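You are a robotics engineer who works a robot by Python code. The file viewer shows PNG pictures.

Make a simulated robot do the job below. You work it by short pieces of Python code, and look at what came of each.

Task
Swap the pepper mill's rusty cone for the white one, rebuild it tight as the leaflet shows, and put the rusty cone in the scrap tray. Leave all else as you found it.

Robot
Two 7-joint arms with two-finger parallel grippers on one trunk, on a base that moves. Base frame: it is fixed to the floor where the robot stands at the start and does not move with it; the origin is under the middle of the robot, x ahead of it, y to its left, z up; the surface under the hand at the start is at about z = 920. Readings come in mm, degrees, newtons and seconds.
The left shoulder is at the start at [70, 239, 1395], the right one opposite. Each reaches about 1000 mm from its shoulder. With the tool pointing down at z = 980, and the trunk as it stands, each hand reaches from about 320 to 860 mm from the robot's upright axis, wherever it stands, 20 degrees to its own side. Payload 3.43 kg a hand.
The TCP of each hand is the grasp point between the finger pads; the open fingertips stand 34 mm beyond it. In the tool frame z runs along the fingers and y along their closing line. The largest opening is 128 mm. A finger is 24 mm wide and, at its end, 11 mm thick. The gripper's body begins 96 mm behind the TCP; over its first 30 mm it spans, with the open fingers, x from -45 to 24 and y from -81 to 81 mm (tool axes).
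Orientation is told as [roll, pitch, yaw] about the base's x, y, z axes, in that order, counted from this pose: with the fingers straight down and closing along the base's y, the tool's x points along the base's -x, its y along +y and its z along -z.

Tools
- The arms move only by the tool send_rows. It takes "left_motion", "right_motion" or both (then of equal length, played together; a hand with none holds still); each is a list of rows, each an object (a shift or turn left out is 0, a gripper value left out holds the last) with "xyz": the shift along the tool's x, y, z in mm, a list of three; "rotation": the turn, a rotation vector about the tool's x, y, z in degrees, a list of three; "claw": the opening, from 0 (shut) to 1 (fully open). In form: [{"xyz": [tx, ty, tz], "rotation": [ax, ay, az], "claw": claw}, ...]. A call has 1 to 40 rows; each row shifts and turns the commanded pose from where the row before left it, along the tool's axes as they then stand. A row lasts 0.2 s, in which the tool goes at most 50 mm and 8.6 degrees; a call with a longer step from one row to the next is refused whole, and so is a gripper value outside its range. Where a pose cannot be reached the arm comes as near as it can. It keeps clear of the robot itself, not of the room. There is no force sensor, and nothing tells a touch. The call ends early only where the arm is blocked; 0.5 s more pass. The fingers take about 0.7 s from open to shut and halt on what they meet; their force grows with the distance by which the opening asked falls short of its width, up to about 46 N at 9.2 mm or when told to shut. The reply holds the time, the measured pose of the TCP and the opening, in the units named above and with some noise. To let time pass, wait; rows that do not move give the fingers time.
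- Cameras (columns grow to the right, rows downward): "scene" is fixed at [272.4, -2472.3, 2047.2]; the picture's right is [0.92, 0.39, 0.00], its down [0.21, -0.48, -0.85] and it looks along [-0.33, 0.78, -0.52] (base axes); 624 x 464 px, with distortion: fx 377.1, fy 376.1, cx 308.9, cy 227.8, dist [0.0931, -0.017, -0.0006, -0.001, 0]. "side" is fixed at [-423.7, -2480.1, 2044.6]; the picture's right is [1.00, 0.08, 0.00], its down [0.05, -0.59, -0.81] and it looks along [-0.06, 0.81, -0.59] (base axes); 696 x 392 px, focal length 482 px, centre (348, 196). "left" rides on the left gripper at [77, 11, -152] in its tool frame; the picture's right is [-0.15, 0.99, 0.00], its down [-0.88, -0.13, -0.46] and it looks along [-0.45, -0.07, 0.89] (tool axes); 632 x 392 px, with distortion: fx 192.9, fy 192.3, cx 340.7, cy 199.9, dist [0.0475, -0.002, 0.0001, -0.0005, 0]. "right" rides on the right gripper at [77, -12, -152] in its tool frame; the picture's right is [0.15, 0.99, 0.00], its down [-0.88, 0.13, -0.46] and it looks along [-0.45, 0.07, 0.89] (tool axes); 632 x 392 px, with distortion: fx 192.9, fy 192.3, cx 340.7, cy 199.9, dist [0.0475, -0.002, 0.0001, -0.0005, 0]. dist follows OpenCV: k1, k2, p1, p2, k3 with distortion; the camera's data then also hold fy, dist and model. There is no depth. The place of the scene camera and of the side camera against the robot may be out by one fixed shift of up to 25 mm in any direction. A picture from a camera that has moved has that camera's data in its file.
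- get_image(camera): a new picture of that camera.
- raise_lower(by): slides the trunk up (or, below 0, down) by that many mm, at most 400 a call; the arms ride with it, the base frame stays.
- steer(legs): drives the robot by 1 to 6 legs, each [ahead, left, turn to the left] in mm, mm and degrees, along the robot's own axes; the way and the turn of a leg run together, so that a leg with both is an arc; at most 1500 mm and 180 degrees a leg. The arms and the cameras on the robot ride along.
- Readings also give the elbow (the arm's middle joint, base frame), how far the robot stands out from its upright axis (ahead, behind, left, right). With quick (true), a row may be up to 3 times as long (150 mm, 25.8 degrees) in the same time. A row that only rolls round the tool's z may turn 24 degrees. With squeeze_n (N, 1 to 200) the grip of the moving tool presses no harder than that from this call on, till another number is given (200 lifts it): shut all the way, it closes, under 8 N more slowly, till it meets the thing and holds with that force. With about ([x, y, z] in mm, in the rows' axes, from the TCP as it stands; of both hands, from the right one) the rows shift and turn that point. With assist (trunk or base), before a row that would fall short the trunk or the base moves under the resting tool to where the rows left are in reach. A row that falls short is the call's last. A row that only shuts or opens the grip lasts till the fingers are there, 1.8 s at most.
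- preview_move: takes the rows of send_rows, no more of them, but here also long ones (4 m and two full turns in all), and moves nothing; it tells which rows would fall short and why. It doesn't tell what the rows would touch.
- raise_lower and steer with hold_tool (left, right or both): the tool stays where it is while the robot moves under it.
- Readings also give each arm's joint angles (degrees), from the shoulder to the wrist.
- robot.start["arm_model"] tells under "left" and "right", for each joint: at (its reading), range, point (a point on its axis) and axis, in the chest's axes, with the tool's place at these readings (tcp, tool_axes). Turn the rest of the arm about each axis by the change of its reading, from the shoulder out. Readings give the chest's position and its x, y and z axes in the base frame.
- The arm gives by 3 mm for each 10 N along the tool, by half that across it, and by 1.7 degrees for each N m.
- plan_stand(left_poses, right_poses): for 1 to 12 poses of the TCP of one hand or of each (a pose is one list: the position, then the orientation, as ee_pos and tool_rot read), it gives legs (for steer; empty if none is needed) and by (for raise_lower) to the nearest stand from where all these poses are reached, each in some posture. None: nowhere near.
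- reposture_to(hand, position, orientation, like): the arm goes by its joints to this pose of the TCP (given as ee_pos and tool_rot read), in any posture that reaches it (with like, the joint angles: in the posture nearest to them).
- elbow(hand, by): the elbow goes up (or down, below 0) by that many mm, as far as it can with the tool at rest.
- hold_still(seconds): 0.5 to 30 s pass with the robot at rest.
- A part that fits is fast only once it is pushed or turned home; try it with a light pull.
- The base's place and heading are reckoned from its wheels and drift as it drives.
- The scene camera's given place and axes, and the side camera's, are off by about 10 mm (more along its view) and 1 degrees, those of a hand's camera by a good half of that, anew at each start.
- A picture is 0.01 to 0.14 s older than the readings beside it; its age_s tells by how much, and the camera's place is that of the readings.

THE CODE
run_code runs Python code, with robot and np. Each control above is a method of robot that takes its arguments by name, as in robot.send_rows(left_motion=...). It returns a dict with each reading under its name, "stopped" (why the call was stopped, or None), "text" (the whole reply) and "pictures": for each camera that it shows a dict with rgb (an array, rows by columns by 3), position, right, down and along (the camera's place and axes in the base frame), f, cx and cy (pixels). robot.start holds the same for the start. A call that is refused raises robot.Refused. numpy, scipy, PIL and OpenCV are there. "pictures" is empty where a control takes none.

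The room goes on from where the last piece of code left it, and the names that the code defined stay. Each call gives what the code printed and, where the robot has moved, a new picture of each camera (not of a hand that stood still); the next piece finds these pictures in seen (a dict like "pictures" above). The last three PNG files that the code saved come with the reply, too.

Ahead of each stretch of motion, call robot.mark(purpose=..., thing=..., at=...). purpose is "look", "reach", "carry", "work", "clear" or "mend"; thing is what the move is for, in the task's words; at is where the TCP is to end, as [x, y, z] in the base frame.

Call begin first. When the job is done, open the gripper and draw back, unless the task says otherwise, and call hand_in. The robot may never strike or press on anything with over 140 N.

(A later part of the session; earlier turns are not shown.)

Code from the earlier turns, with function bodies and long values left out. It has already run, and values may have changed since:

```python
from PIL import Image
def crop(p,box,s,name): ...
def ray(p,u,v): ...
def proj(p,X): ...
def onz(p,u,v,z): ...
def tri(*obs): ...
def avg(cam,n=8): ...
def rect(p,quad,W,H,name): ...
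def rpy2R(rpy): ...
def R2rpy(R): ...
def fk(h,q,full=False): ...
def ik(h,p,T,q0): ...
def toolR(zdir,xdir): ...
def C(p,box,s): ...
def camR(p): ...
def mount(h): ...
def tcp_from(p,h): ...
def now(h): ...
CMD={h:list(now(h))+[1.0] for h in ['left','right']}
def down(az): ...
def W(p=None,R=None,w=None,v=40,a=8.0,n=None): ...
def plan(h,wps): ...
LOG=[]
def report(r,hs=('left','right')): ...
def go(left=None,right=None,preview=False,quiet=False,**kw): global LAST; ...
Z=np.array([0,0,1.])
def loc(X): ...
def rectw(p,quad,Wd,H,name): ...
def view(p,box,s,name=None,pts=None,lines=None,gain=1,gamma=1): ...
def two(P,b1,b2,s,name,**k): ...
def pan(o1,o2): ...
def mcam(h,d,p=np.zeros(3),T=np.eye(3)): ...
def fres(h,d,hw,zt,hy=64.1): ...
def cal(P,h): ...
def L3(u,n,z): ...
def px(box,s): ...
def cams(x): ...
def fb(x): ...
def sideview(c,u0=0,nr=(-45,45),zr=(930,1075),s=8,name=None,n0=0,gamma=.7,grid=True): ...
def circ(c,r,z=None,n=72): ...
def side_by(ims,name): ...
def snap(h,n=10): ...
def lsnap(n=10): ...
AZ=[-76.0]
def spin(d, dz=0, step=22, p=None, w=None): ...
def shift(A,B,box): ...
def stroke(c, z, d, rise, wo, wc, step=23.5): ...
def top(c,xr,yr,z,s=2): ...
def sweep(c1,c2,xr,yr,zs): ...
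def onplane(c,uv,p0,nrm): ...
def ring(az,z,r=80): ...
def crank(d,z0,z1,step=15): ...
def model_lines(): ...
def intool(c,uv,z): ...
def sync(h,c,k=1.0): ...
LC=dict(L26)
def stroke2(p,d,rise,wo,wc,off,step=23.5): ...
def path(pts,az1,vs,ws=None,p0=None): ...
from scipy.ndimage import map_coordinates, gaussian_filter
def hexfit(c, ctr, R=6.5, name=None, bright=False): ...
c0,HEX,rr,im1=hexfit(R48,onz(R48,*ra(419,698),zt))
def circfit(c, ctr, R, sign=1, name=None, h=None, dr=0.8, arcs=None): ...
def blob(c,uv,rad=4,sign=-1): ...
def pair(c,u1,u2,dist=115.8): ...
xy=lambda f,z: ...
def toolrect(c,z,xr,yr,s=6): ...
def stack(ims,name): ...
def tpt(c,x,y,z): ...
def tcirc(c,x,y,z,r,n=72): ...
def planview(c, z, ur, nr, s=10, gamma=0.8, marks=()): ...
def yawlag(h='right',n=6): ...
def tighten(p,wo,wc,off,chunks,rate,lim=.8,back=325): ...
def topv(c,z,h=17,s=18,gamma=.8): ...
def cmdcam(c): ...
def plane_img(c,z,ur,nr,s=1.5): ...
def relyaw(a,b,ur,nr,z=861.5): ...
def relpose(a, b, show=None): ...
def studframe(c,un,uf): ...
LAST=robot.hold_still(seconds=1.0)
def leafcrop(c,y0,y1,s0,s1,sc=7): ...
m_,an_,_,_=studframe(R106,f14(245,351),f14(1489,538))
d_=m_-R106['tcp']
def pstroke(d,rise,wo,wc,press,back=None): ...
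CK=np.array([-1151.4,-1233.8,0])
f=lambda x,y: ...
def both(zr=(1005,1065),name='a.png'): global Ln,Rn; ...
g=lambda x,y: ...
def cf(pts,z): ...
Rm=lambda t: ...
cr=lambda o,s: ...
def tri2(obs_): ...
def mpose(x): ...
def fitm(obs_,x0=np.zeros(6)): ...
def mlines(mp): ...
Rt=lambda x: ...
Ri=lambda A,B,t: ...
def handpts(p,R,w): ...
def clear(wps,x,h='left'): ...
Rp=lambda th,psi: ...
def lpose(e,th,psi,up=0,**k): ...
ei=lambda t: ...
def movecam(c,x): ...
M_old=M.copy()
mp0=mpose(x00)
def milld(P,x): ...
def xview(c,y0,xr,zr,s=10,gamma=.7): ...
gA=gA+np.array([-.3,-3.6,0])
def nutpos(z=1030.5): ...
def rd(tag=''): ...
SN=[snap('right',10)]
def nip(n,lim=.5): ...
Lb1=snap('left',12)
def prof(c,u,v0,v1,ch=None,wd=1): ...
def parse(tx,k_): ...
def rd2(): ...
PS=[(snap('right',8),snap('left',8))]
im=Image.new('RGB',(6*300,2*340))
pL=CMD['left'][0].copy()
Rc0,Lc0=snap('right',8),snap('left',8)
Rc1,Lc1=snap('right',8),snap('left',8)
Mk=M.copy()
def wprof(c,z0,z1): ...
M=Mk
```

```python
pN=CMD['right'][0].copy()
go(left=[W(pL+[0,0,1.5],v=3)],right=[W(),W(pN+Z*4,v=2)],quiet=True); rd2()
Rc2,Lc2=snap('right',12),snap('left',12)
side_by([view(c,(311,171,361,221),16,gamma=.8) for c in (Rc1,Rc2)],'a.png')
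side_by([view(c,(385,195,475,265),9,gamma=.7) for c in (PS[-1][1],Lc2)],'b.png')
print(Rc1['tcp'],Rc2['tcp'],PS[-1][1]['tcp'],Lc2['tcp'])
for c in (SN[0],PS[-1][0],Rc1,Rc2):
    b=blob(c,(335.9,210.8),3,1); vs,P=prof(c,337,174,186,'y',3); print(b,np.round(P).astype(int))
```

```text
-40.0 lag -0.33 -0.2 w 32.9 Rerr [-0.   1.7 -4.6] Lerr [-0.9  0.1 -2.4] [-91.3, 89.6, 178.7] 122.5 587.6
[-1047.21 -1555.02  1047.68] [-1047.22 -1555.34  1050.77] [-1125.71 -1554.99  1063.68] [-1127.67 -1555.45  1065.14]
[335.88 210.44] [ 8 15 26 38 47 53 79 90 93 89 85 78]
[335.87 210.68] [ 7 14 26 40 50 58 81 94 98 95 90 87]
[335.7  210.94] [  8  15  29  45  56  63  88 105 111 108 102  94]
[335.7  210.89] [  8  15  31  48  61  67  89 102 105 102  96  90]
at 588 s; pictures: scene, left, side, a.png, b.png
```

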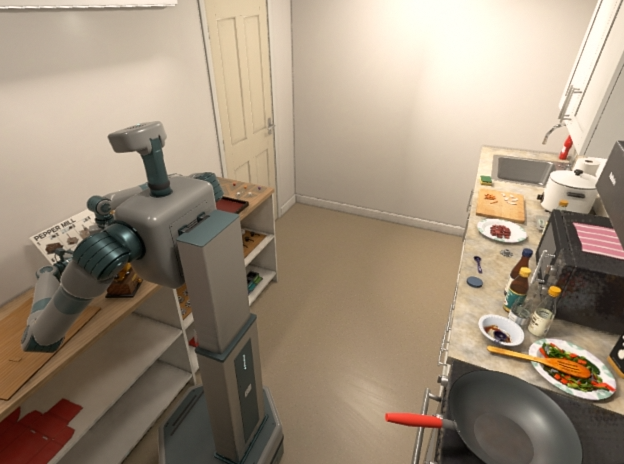

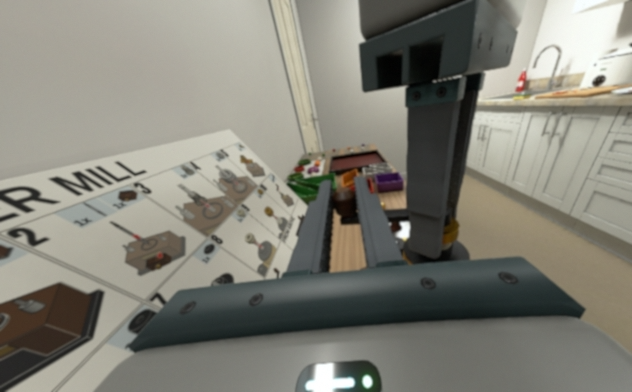

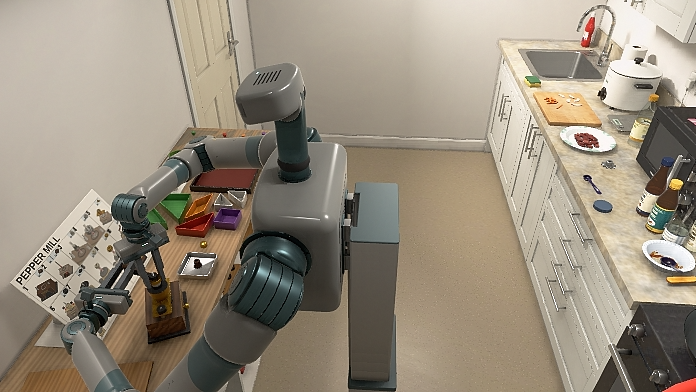

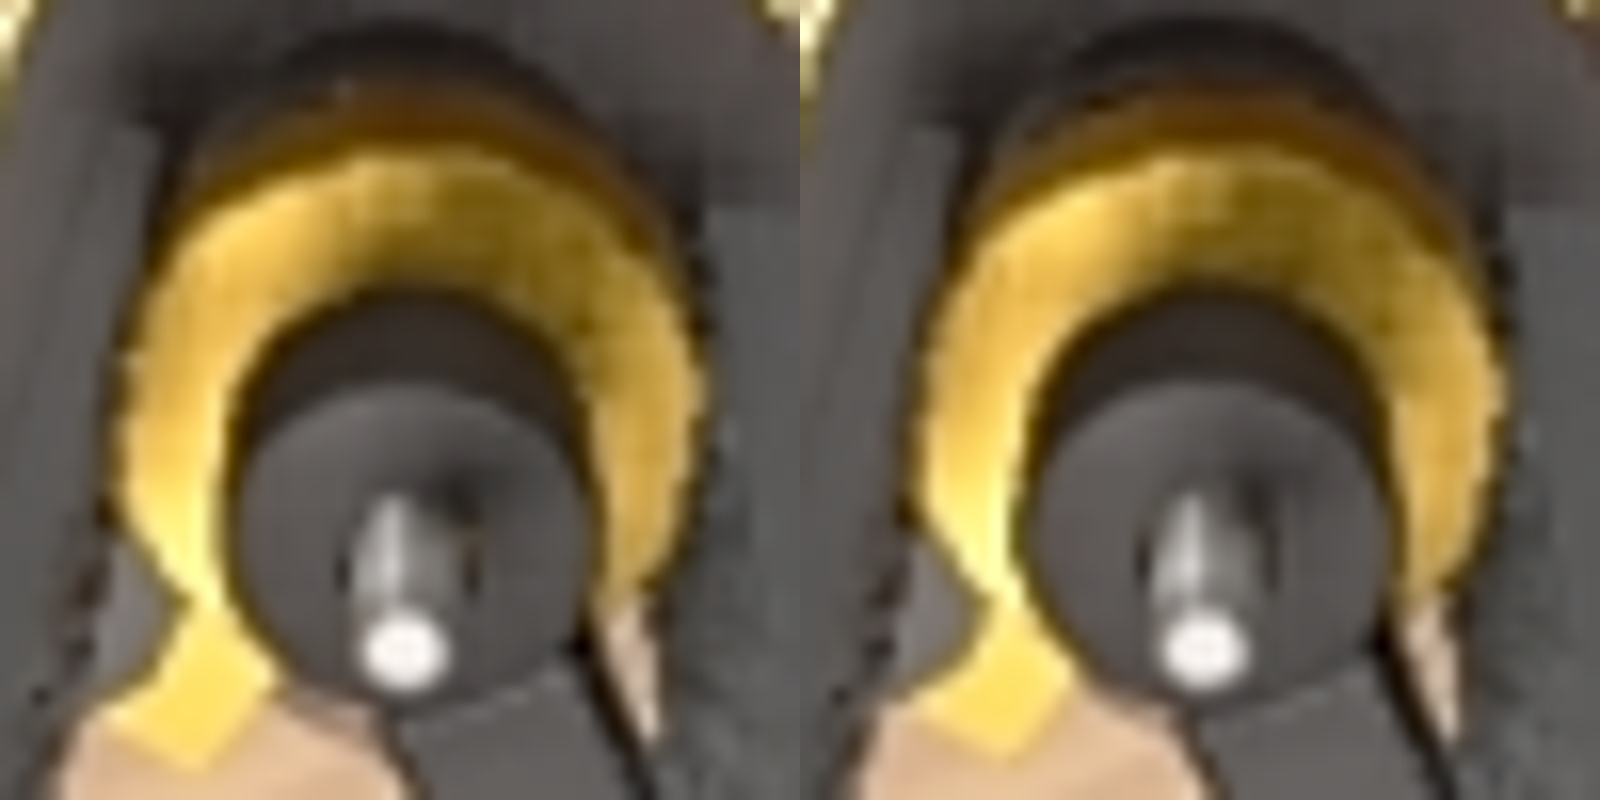

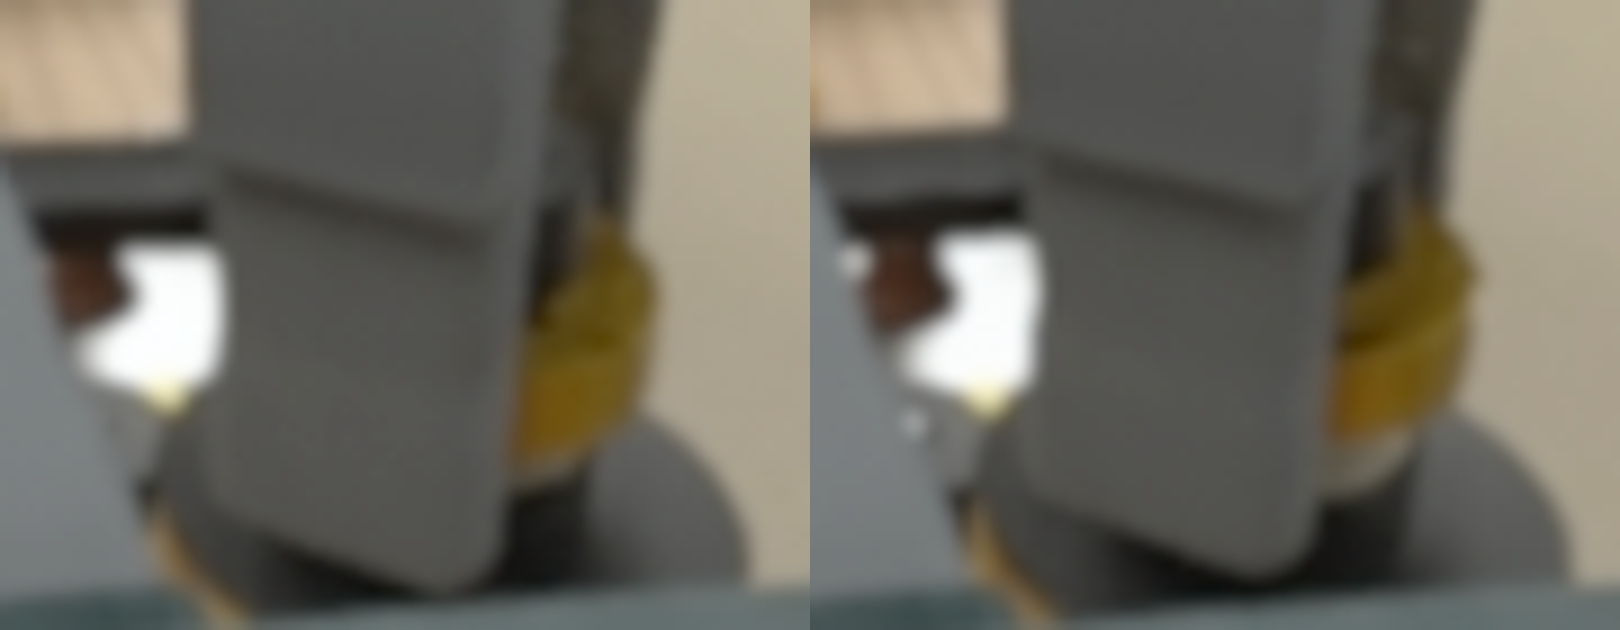

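```python
go(left=[W(pL,v=3)],right=[W(pN,v=2),W(w=41)]+spin(18-AZ[0],p=pN,step=20),quiet=True)
Lb2,Rb2=snap('left',12),snap('right',12)
go(right=[W(w=18)],quiet=True)
go(left=[W(pL+[-1.2,0,-10.5],v=3.6)],quiet=True); rd2()
Rc0,Lc0=snap('right',8),snap('left',8)
for i in range(3):
    go(right=spin(-19.3,step=6.5),quiet=True); rd2()
Rc1,Lc1=snap('right',8),snap('left',8)
side_by([view(c,(320,170,470,270),6,gamma=.8) for c in (Lb2,Lc0)],'a.png')
side_by([view(c,(306,161,366,231),9,gamma=.8) for c in (Rb2,Rc0,Rc1)],'b.png')
for nm,c,u in (('Lb1',Lb1,405+388/12-.5),('Lb2',Lb2,405+388/12-.5)):
    print(nm,'stud',np.round(prof(c,u,196,206,2)[1]).astype(int),np.round(prof(c,u-.6,210,222,2)[1]).astype(int))
    for uu in (424,428,432): print('  nut',uu,np.round(prof(c,uu,226,253,'y')[1]).astype(int))
```

```text
18.0 lag -0.44 -0.3 w 35.2 Rerr [-0.4 -0.1 -3.9] Lerr [0.5 0.2 2.6] [110.7, 89.1, 20.6] 65.2 591.5
-1.3 lag 0.15 0.2 w 34.9 Rerr [ 0.2  1.1 -4.2] Lerr [-1.2  0.7  2.5] [129.6, 89.5, 39.4] 83.8 592.6
-20.6 lag 0.4 0.4 w 32.4 Rerr [-0.   0.8 -3.9] Lerr [-1.7  0.9  2.7] [139.1, 89.5, 48.6] 102.6 593.8
-39.9 lag 0.34 0.4 w 32.4 Rerr [-0.   1.4 -3.9] Lerr [-0.5  2.1  3. ] [141.2, 89.5, 51.4] 121.4 594.9
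Lb1 stud [115 115 114 107 103 121 146 154 154 155] [149 133 111  87  61  43  37  35  30  19  10   7]
  nut 424 [ 45  52  57  59  60  64  72  84  93 100 103 103 104 102  96  85  67  47  30  19  13   9   6   3   3   3   2]
  nut 428 [ 17  28  38  44  44  44  43  64  82  95 101 100  98  98  97  95  88  74  56  37  24  16  11   8   5   4   3]
  nut 432 [ 5  6 11 17 25 32 42 56 74 90 97 96 92 89 88 87 86 80 68 51 35 23 16 11  7  5  3]
Lb2 stud [113 112 108 114 130 143 147 148 142 137] [127 118  86  52  44  42  35  22  10   6   6   6]
  nut 424 [ 51  56  59  62  68  76  86  93  97  99 100  99  97  90  78  61  42  26  18  12   9   6   3   2   2   2   1]
  nut 428 [40 49 53 55 58 66 77 88 94 95 94 93 93 92 89 79 64 45 29 20 15 13  9  7  5  4  3]
  nut 432 [17 26 33 37 39 42 58 74 86 91 90 85 84 84 83 80 74 62 44 29 20 16 12  9  6  3  1]
at 595 s; pictures: scene, left, side, a.png, b.png
```

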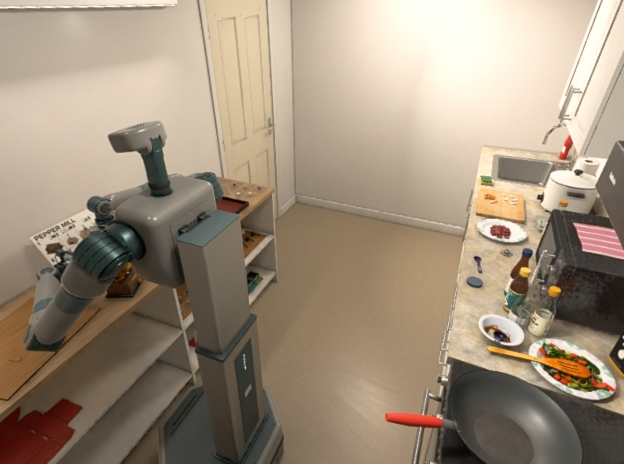

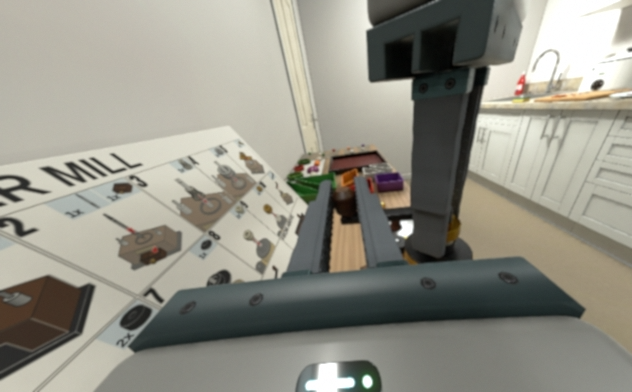

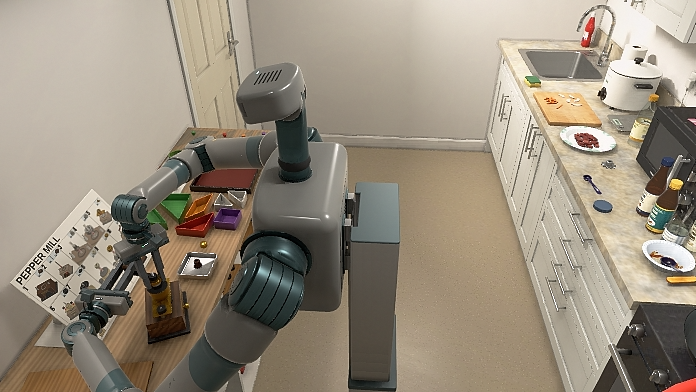

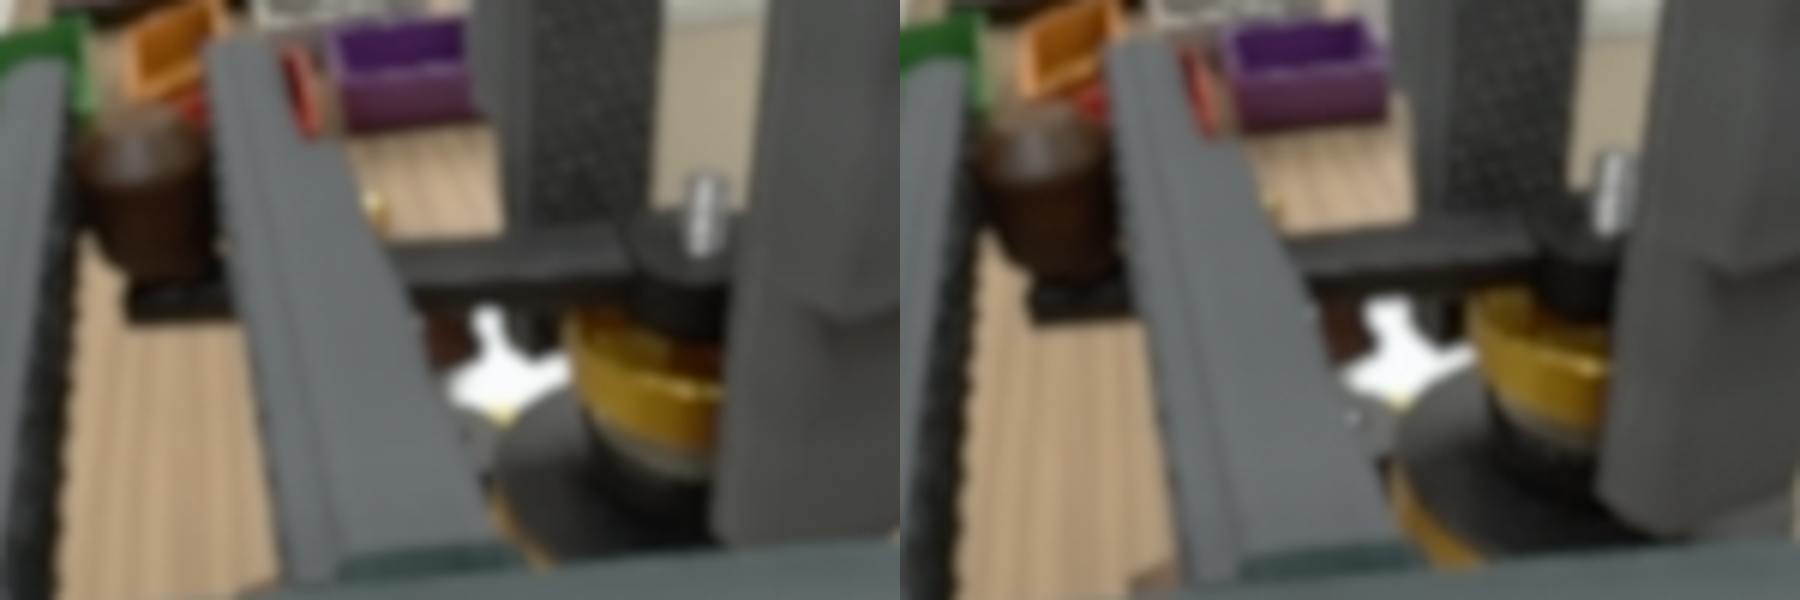

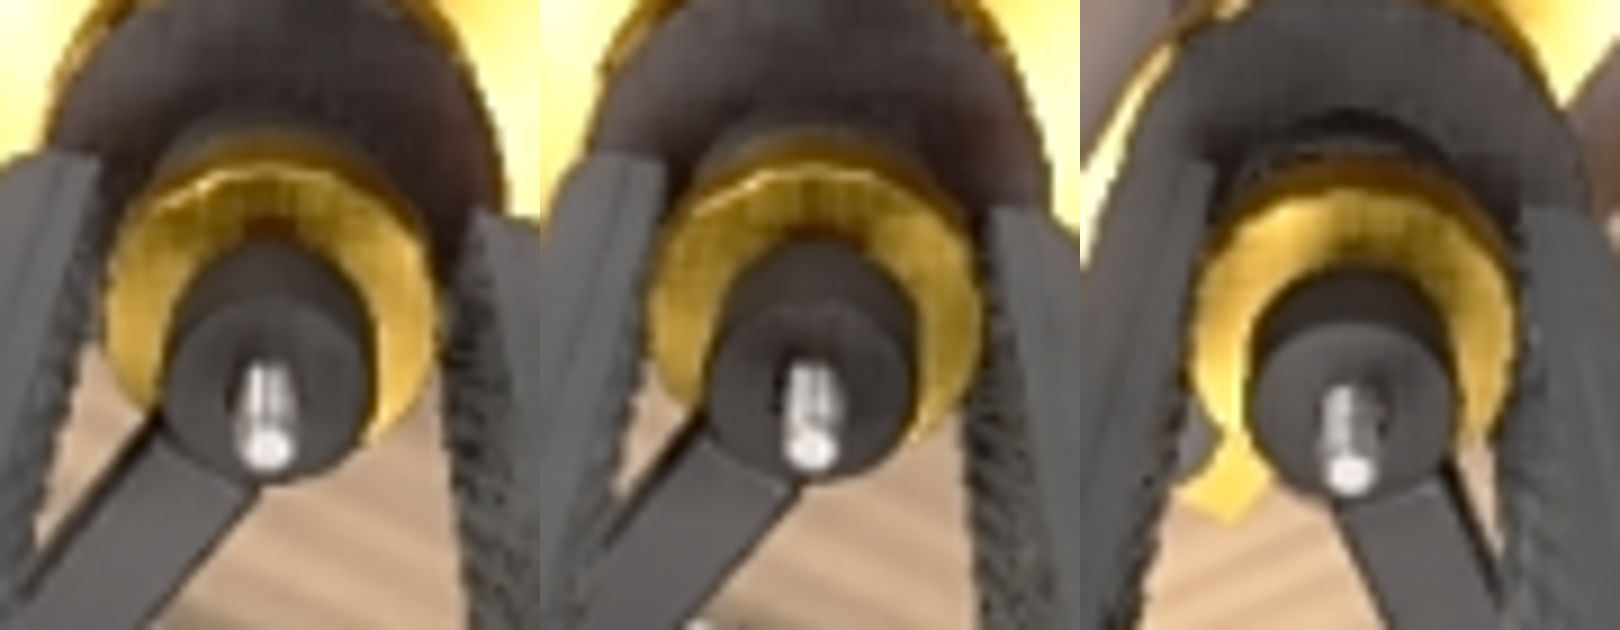

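```python
CAPP=np.array([-1045.,-1225.,0])
robot.mark(purpose="clear",thing="adjusting nut",at=list(pN+Z*60))
go(left=[W(pL+[0,0,-.3],v=4)],right=[W(n=3),W(w=44),W(pN+Z*30,v=30)],quiet=True)
robot.mark(purpose="reach",thing="cap nut",at=list(CAPP+Z*897))
a0=AZ[0]
wr=path([pN+Z*62,[-1047,-1480,1120],[-1046,-1330,1050],[-1045,-1240,975],CAPP+Z*945],115,[16,26,24,24,12],[44,44,42,40,40])
go(right=wr)
Rn=snap('right',10); Lk=snap('left',8)
c0=np.ravel(proj(Rn,CAPP+Z*875)); print(c0)
bx_=(int(c0[0])-25,int(c0[1])-25,int(c0[0])+25,int(c0[1])+25)
view(Rn,bx_,18,'a.png',gamma=.8,lines=[np.array([CAPP+[12.5*np.cos(t),12.5*np.sin(t),z] for t in np.linspace(0,2*np.pi,40)]) for z in (863,876)])
view(Lk,(320,170,490,270),8,'b.png',gamma=.8); print(bx_)
```

```text
t 601.5 stopped None {"right joints allow a turn about the tool's z of": [250.0, -100.0]} 
right cam-tcp [-1042.82 -1225.57   940.28] read [-1044.4, -1224.6, 940.1] err [ 2.18 -0.57 -4.72] rot [-0.21 -0.19 -0.26] w 40.0 q [60.9, 67.7, -86.8, 104.7, 72.7, -70.1, -73.8]
[335.85 178.85]
(310, 153, 360, 203)
at 602 s; pictures: scene, right, left, side, a.png, b.png
```

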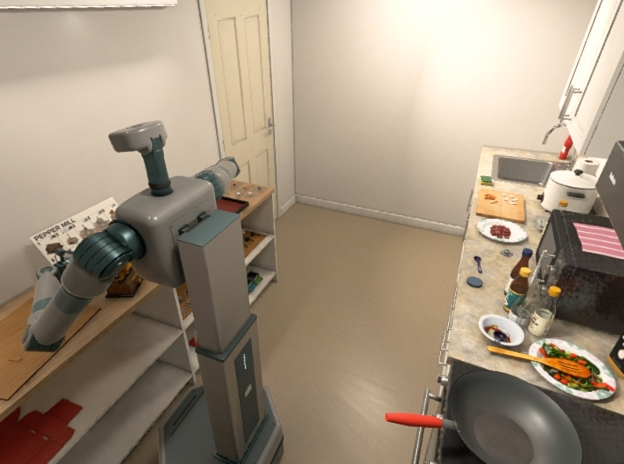

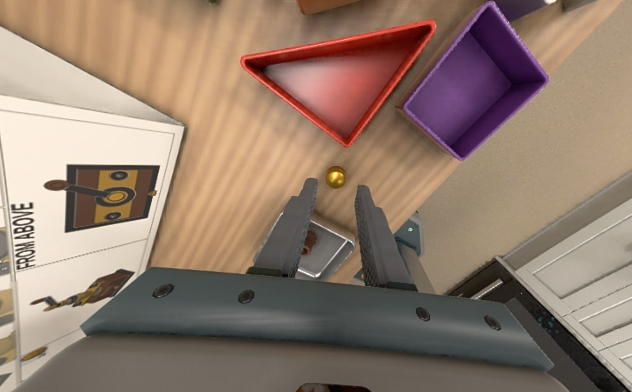

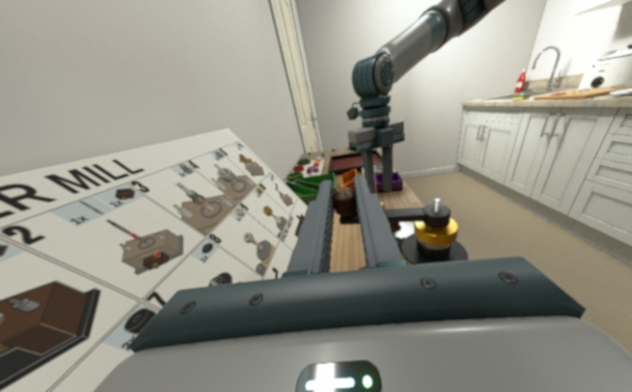

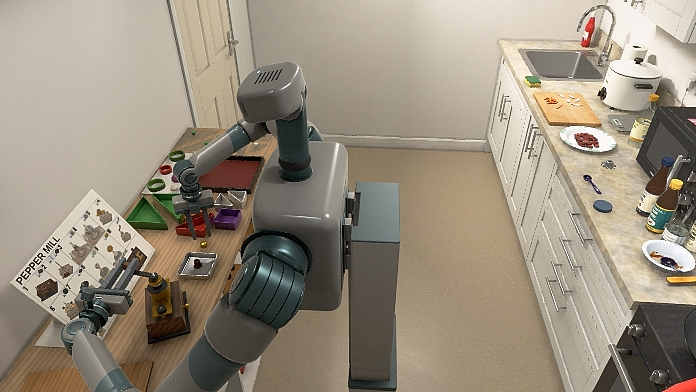

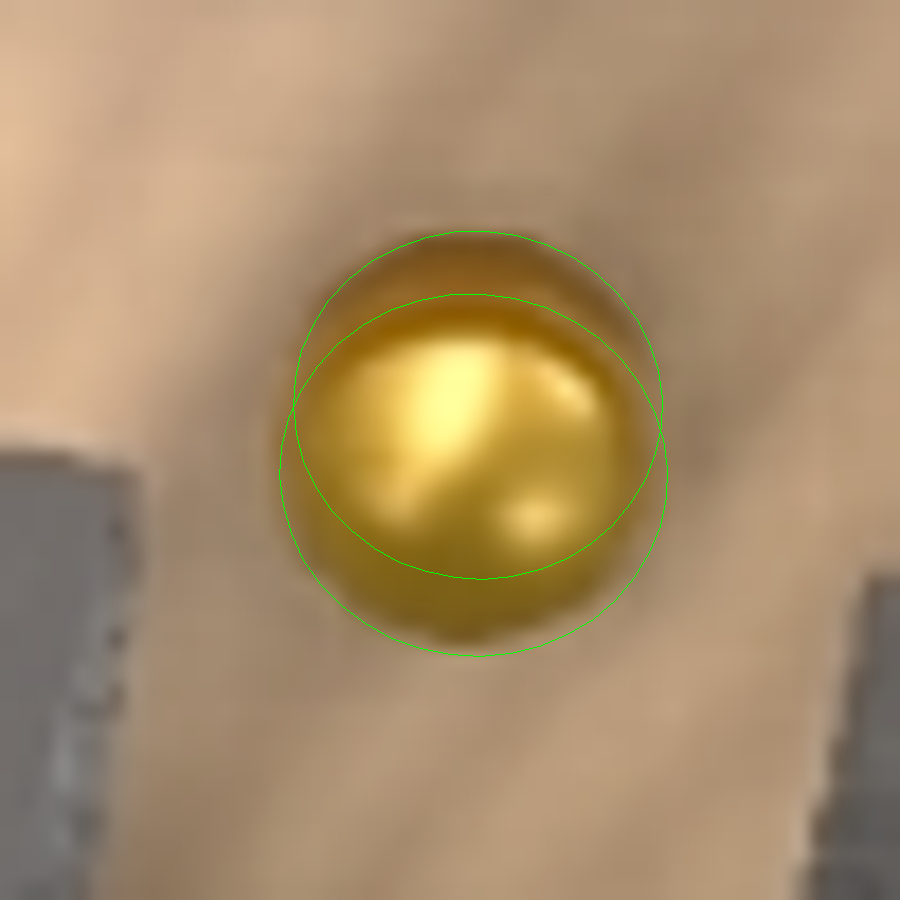

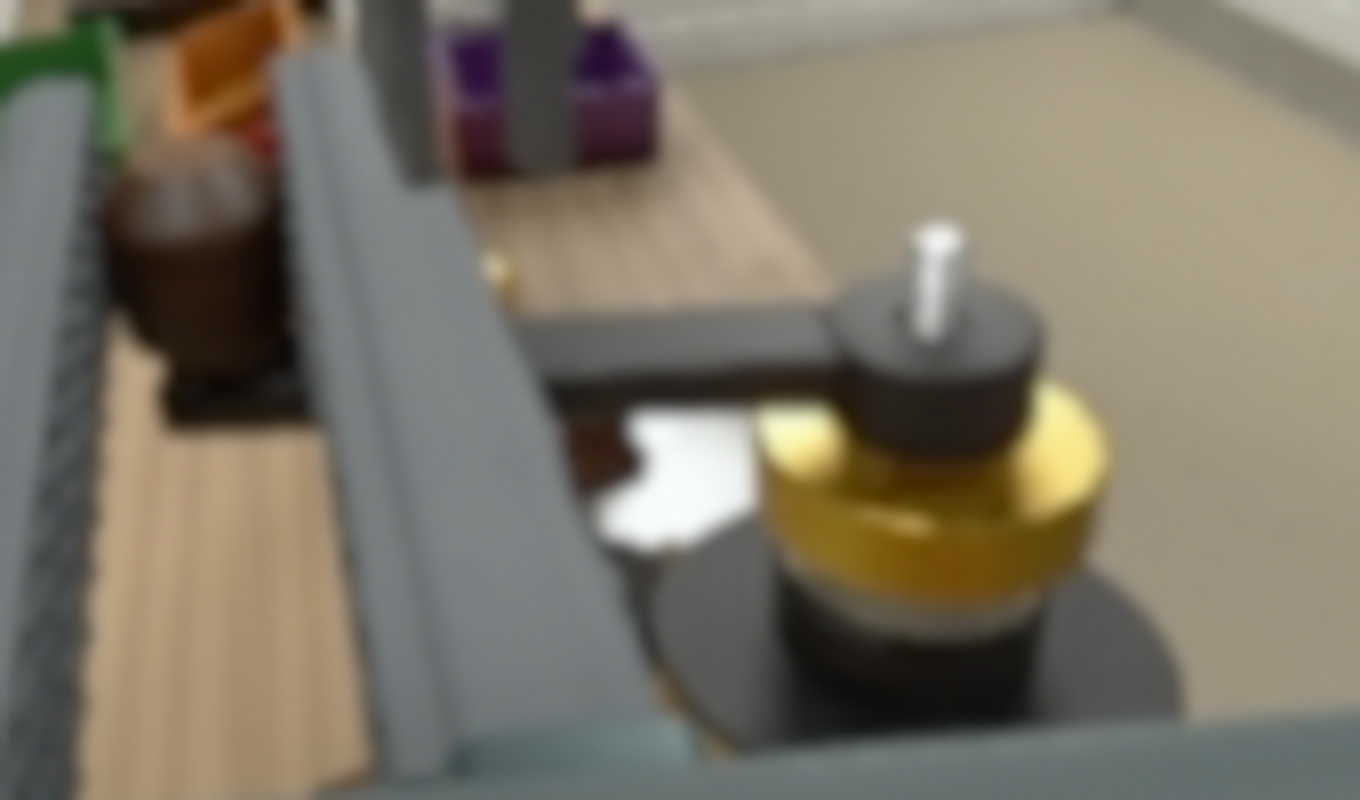

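```python
for t,c_,tx in LOG:
    if c_['right'][0][2]<905 and t>370: print(t,np.round(c_['right'][0],1),parse(tx,'right_ee_pos'),parse(tx,'right_gripper_width'))
cc=CAPP+Rn['T'][:,1]*-.9+Rn['T'][:,0]*.6; off=CMD['right'][0]-Rn['tcp']; off[2]=0
gcap=cc+off; print(gcap,Rn['T'].T@(cc-Rn['tcp']))
go(right=path([gcap+Z*915,gcap+Z*902.5],140,[15,7],[38,36]))
Rn=snap('right',10)
view(Rn,(311,166,361,216),18,'a.png',gamma=.8,lines=[tcirc(Rn,0,0,z,12.5) for z in (35,22)])
```

```text
382.6 [-1161.9 -1460.5   898.6] [-1161.7, -1461.2, 897.4] 23.0
443.3 [ -988.6 -1223.5   898.8] [-987.6, -1225.7, 896.8] 32.6
452.2 [ -990.8 -1237.8   895.6] [-989.8, -1239.1, 893.5] 34.7
508.4 [-1153.5 -1235.1   898.8] [-1152.5, -1235.0, 895.8] 32.2
509.1 [-1153.5 -1235.    898. ] [-1152.6, -1235.0, 895.5] 21.2
[-1047.46 -1224.75    -0.  ] [  5.65  -3.61 940.17]
t 603.1 stopped None {"right joints allow a turn about the tool's z of": [270.0, -70.0]} 
right cam-tcp [-1047.11 -1225.31   896.85] read [-1046.4, -1224.6, 898.2] err [ 0.34 -0.56 -5.65] rot [-0.25 -0.23 -0.13] w 35.7 q [60.2, 65.3, -91.3, 100.4, 71.5, -64.7, -99.3]
at 603 s; pictures: scene, right, left, side, a.png
```

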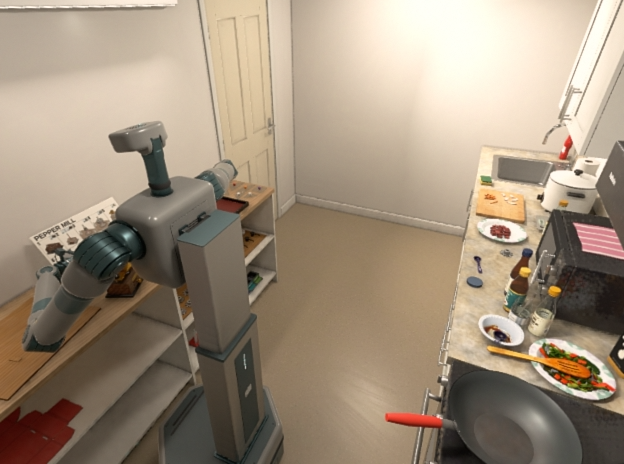

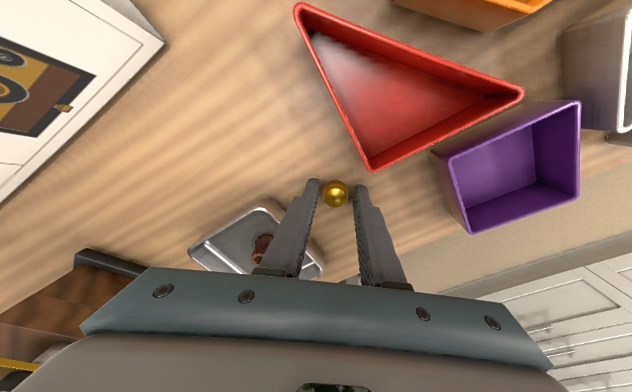

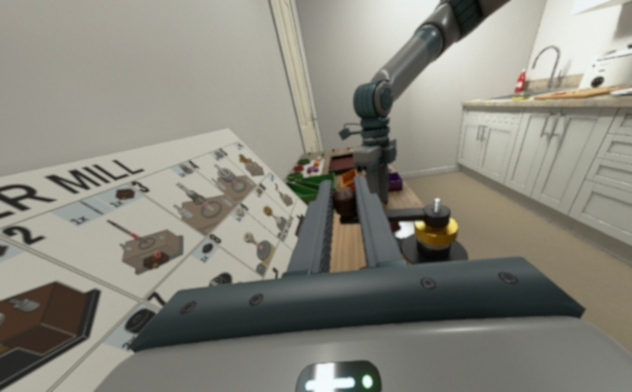

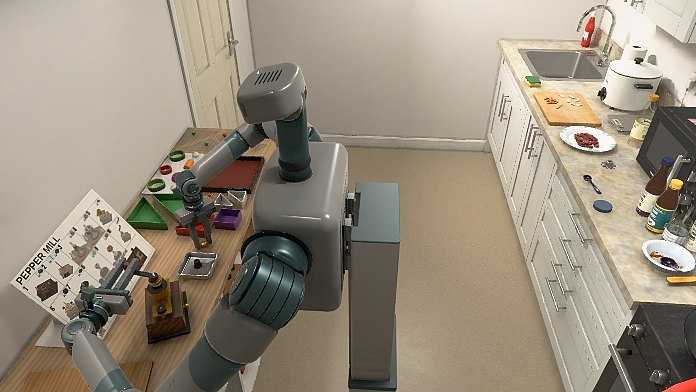

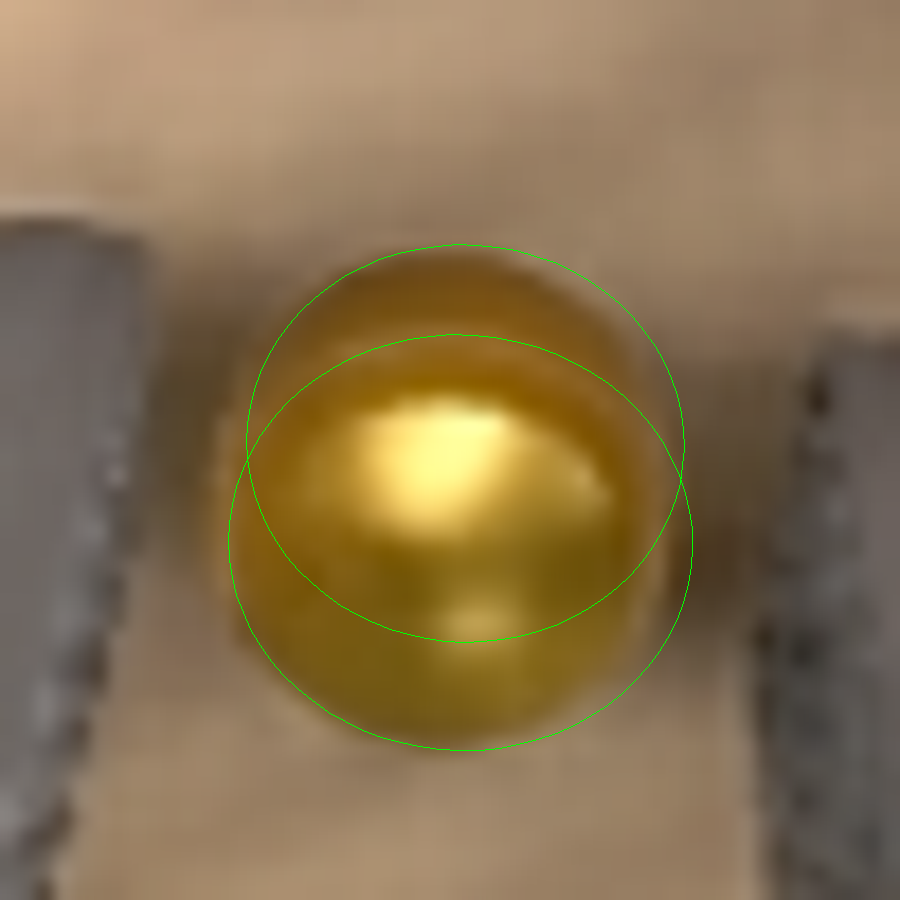

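```python
g2=gcap+Rn['T'][:,1]*-.7+Rn['T'][:,0]*.3
go(right=[W(g2+Z*900.8),W(w=10),W()],quiet=True); print(LAST['right_ee_pos'],LAST['right_gripper_width'])
Rg0=snap('right',10)
robot.mark(purpose="carry",thing="cap nut",at=list(gA+Z*1090))
go(right=[W(g2+Z*919,v=9)])
Rg1=snap('right',10)
side_by([view(c,(316,171,356,216),18,gamma=.8,lines=[tcirc(c,0,0,z,12.5) for z in (35,22)]) for c in (Rg0,Rg1)],'a.png')
```

```text
[-1047.0, -1225.7, 898.6] 23.4
t 605.2 stopped None {"right joints allow a turn about the tool's z of": [270.0, -70.0]} 
right cam-tcp [-1046.87 -1225.35   915.75] read [-1047.3, -1226.1, 914.5] err [ 1.27 -0.26 -3.25] rot [ 0.17 -0.15 -0.19] w 23.4 q [61.4, 66.0, -90.6, 102.3, 71.6, -66.8, -98.5]
at 605 s; pictures: scene, right, left, side, a.png
```

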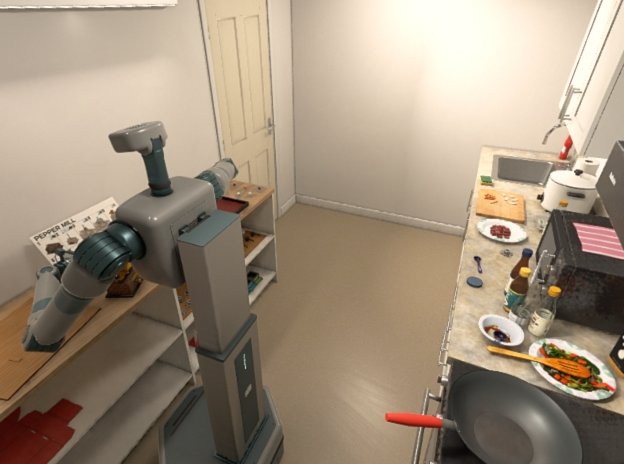

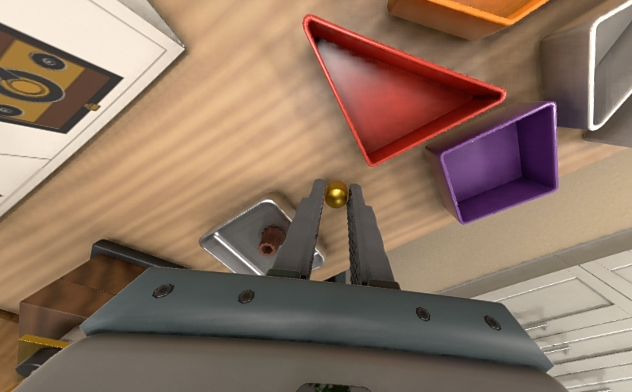

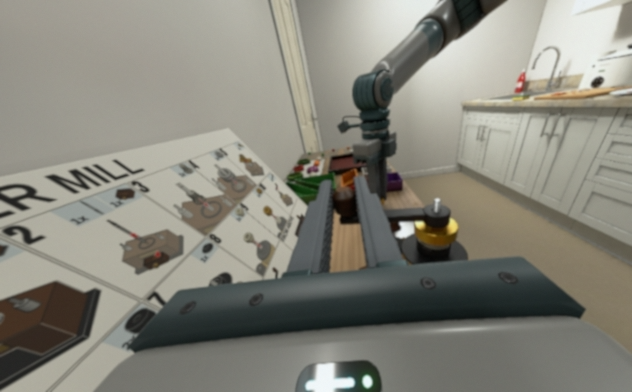

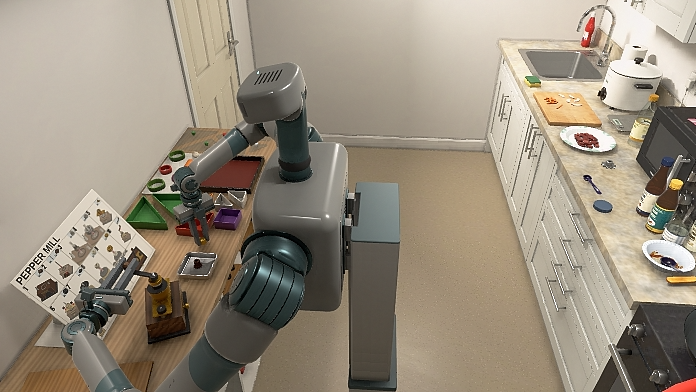

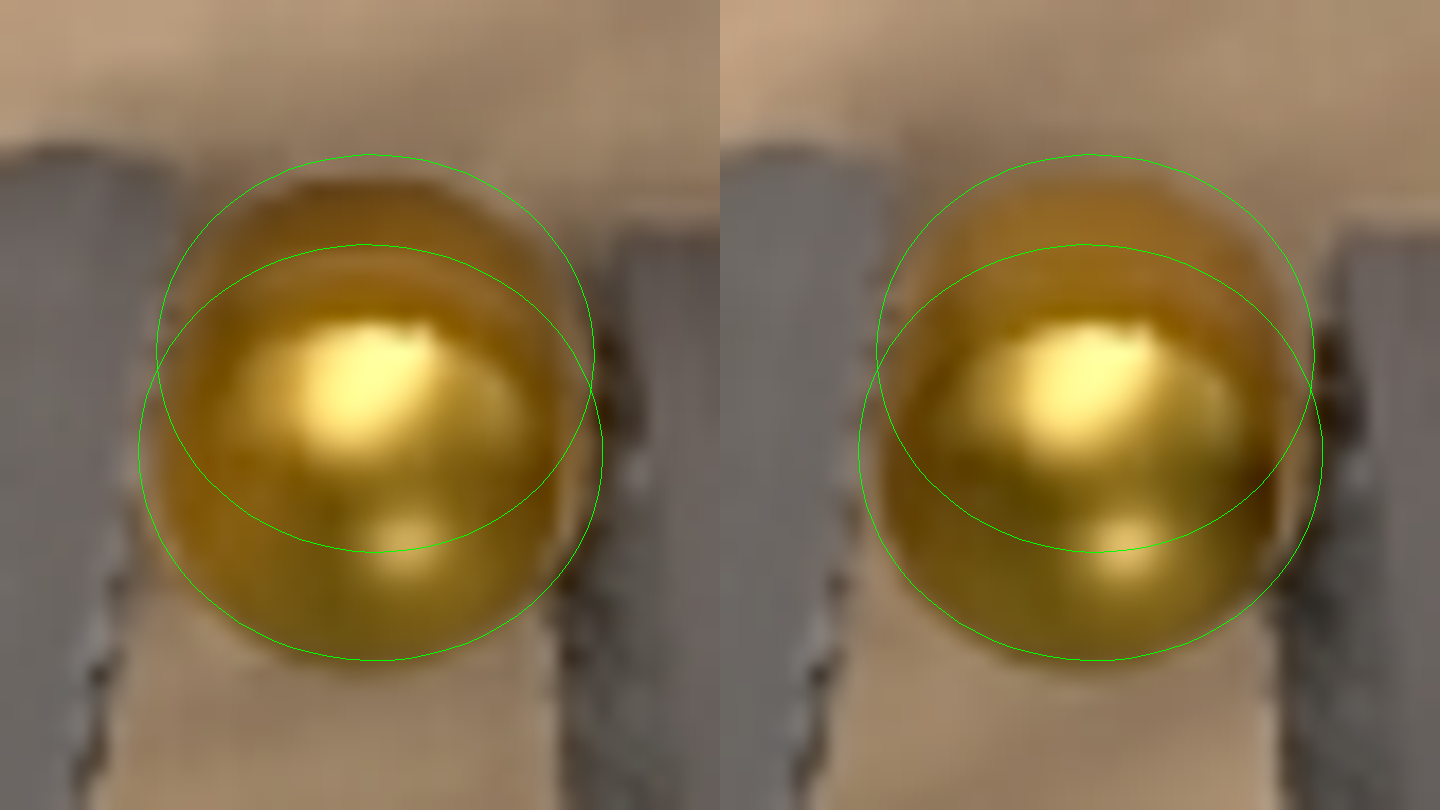

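```python
gC2=gA.copy()
wr=path([[-1047,-1255,985],[-1047,-1400,1085],[-1047,-1515,1115],gC2+Z*1102],248,[26,36,32,15])
go(right=wr)
Rn=snap('right',12); Lk=snap('left',12)
side_by([view(Lk,(405,160,475,250),11,gamma=.8),view(Rn,(301,146,371,236),11,gamma=.8)],'a.png')
view(Rn,(270,100,410,260),7,'b.png',gamma=.8,lines=mlines(mp0))
```

```text
t 608.7 stopped None {"right joints allow a turn about the tool's z of": [340.0, -10.0]} 
right cam-tcp [-1046.05 -1557.34  1098.81] read [-1047.0, -1557.1, 1099.7] err [ 1.03 -1.52 -3.19] rot [-0.14  0.   -0.21] w 23.4 q [81.9, 33.4, -89.4, 117.8, 82.0, -89.7, -162.1]
at 609 s; pictures: scene, right, left, side, a.png, b.png
```

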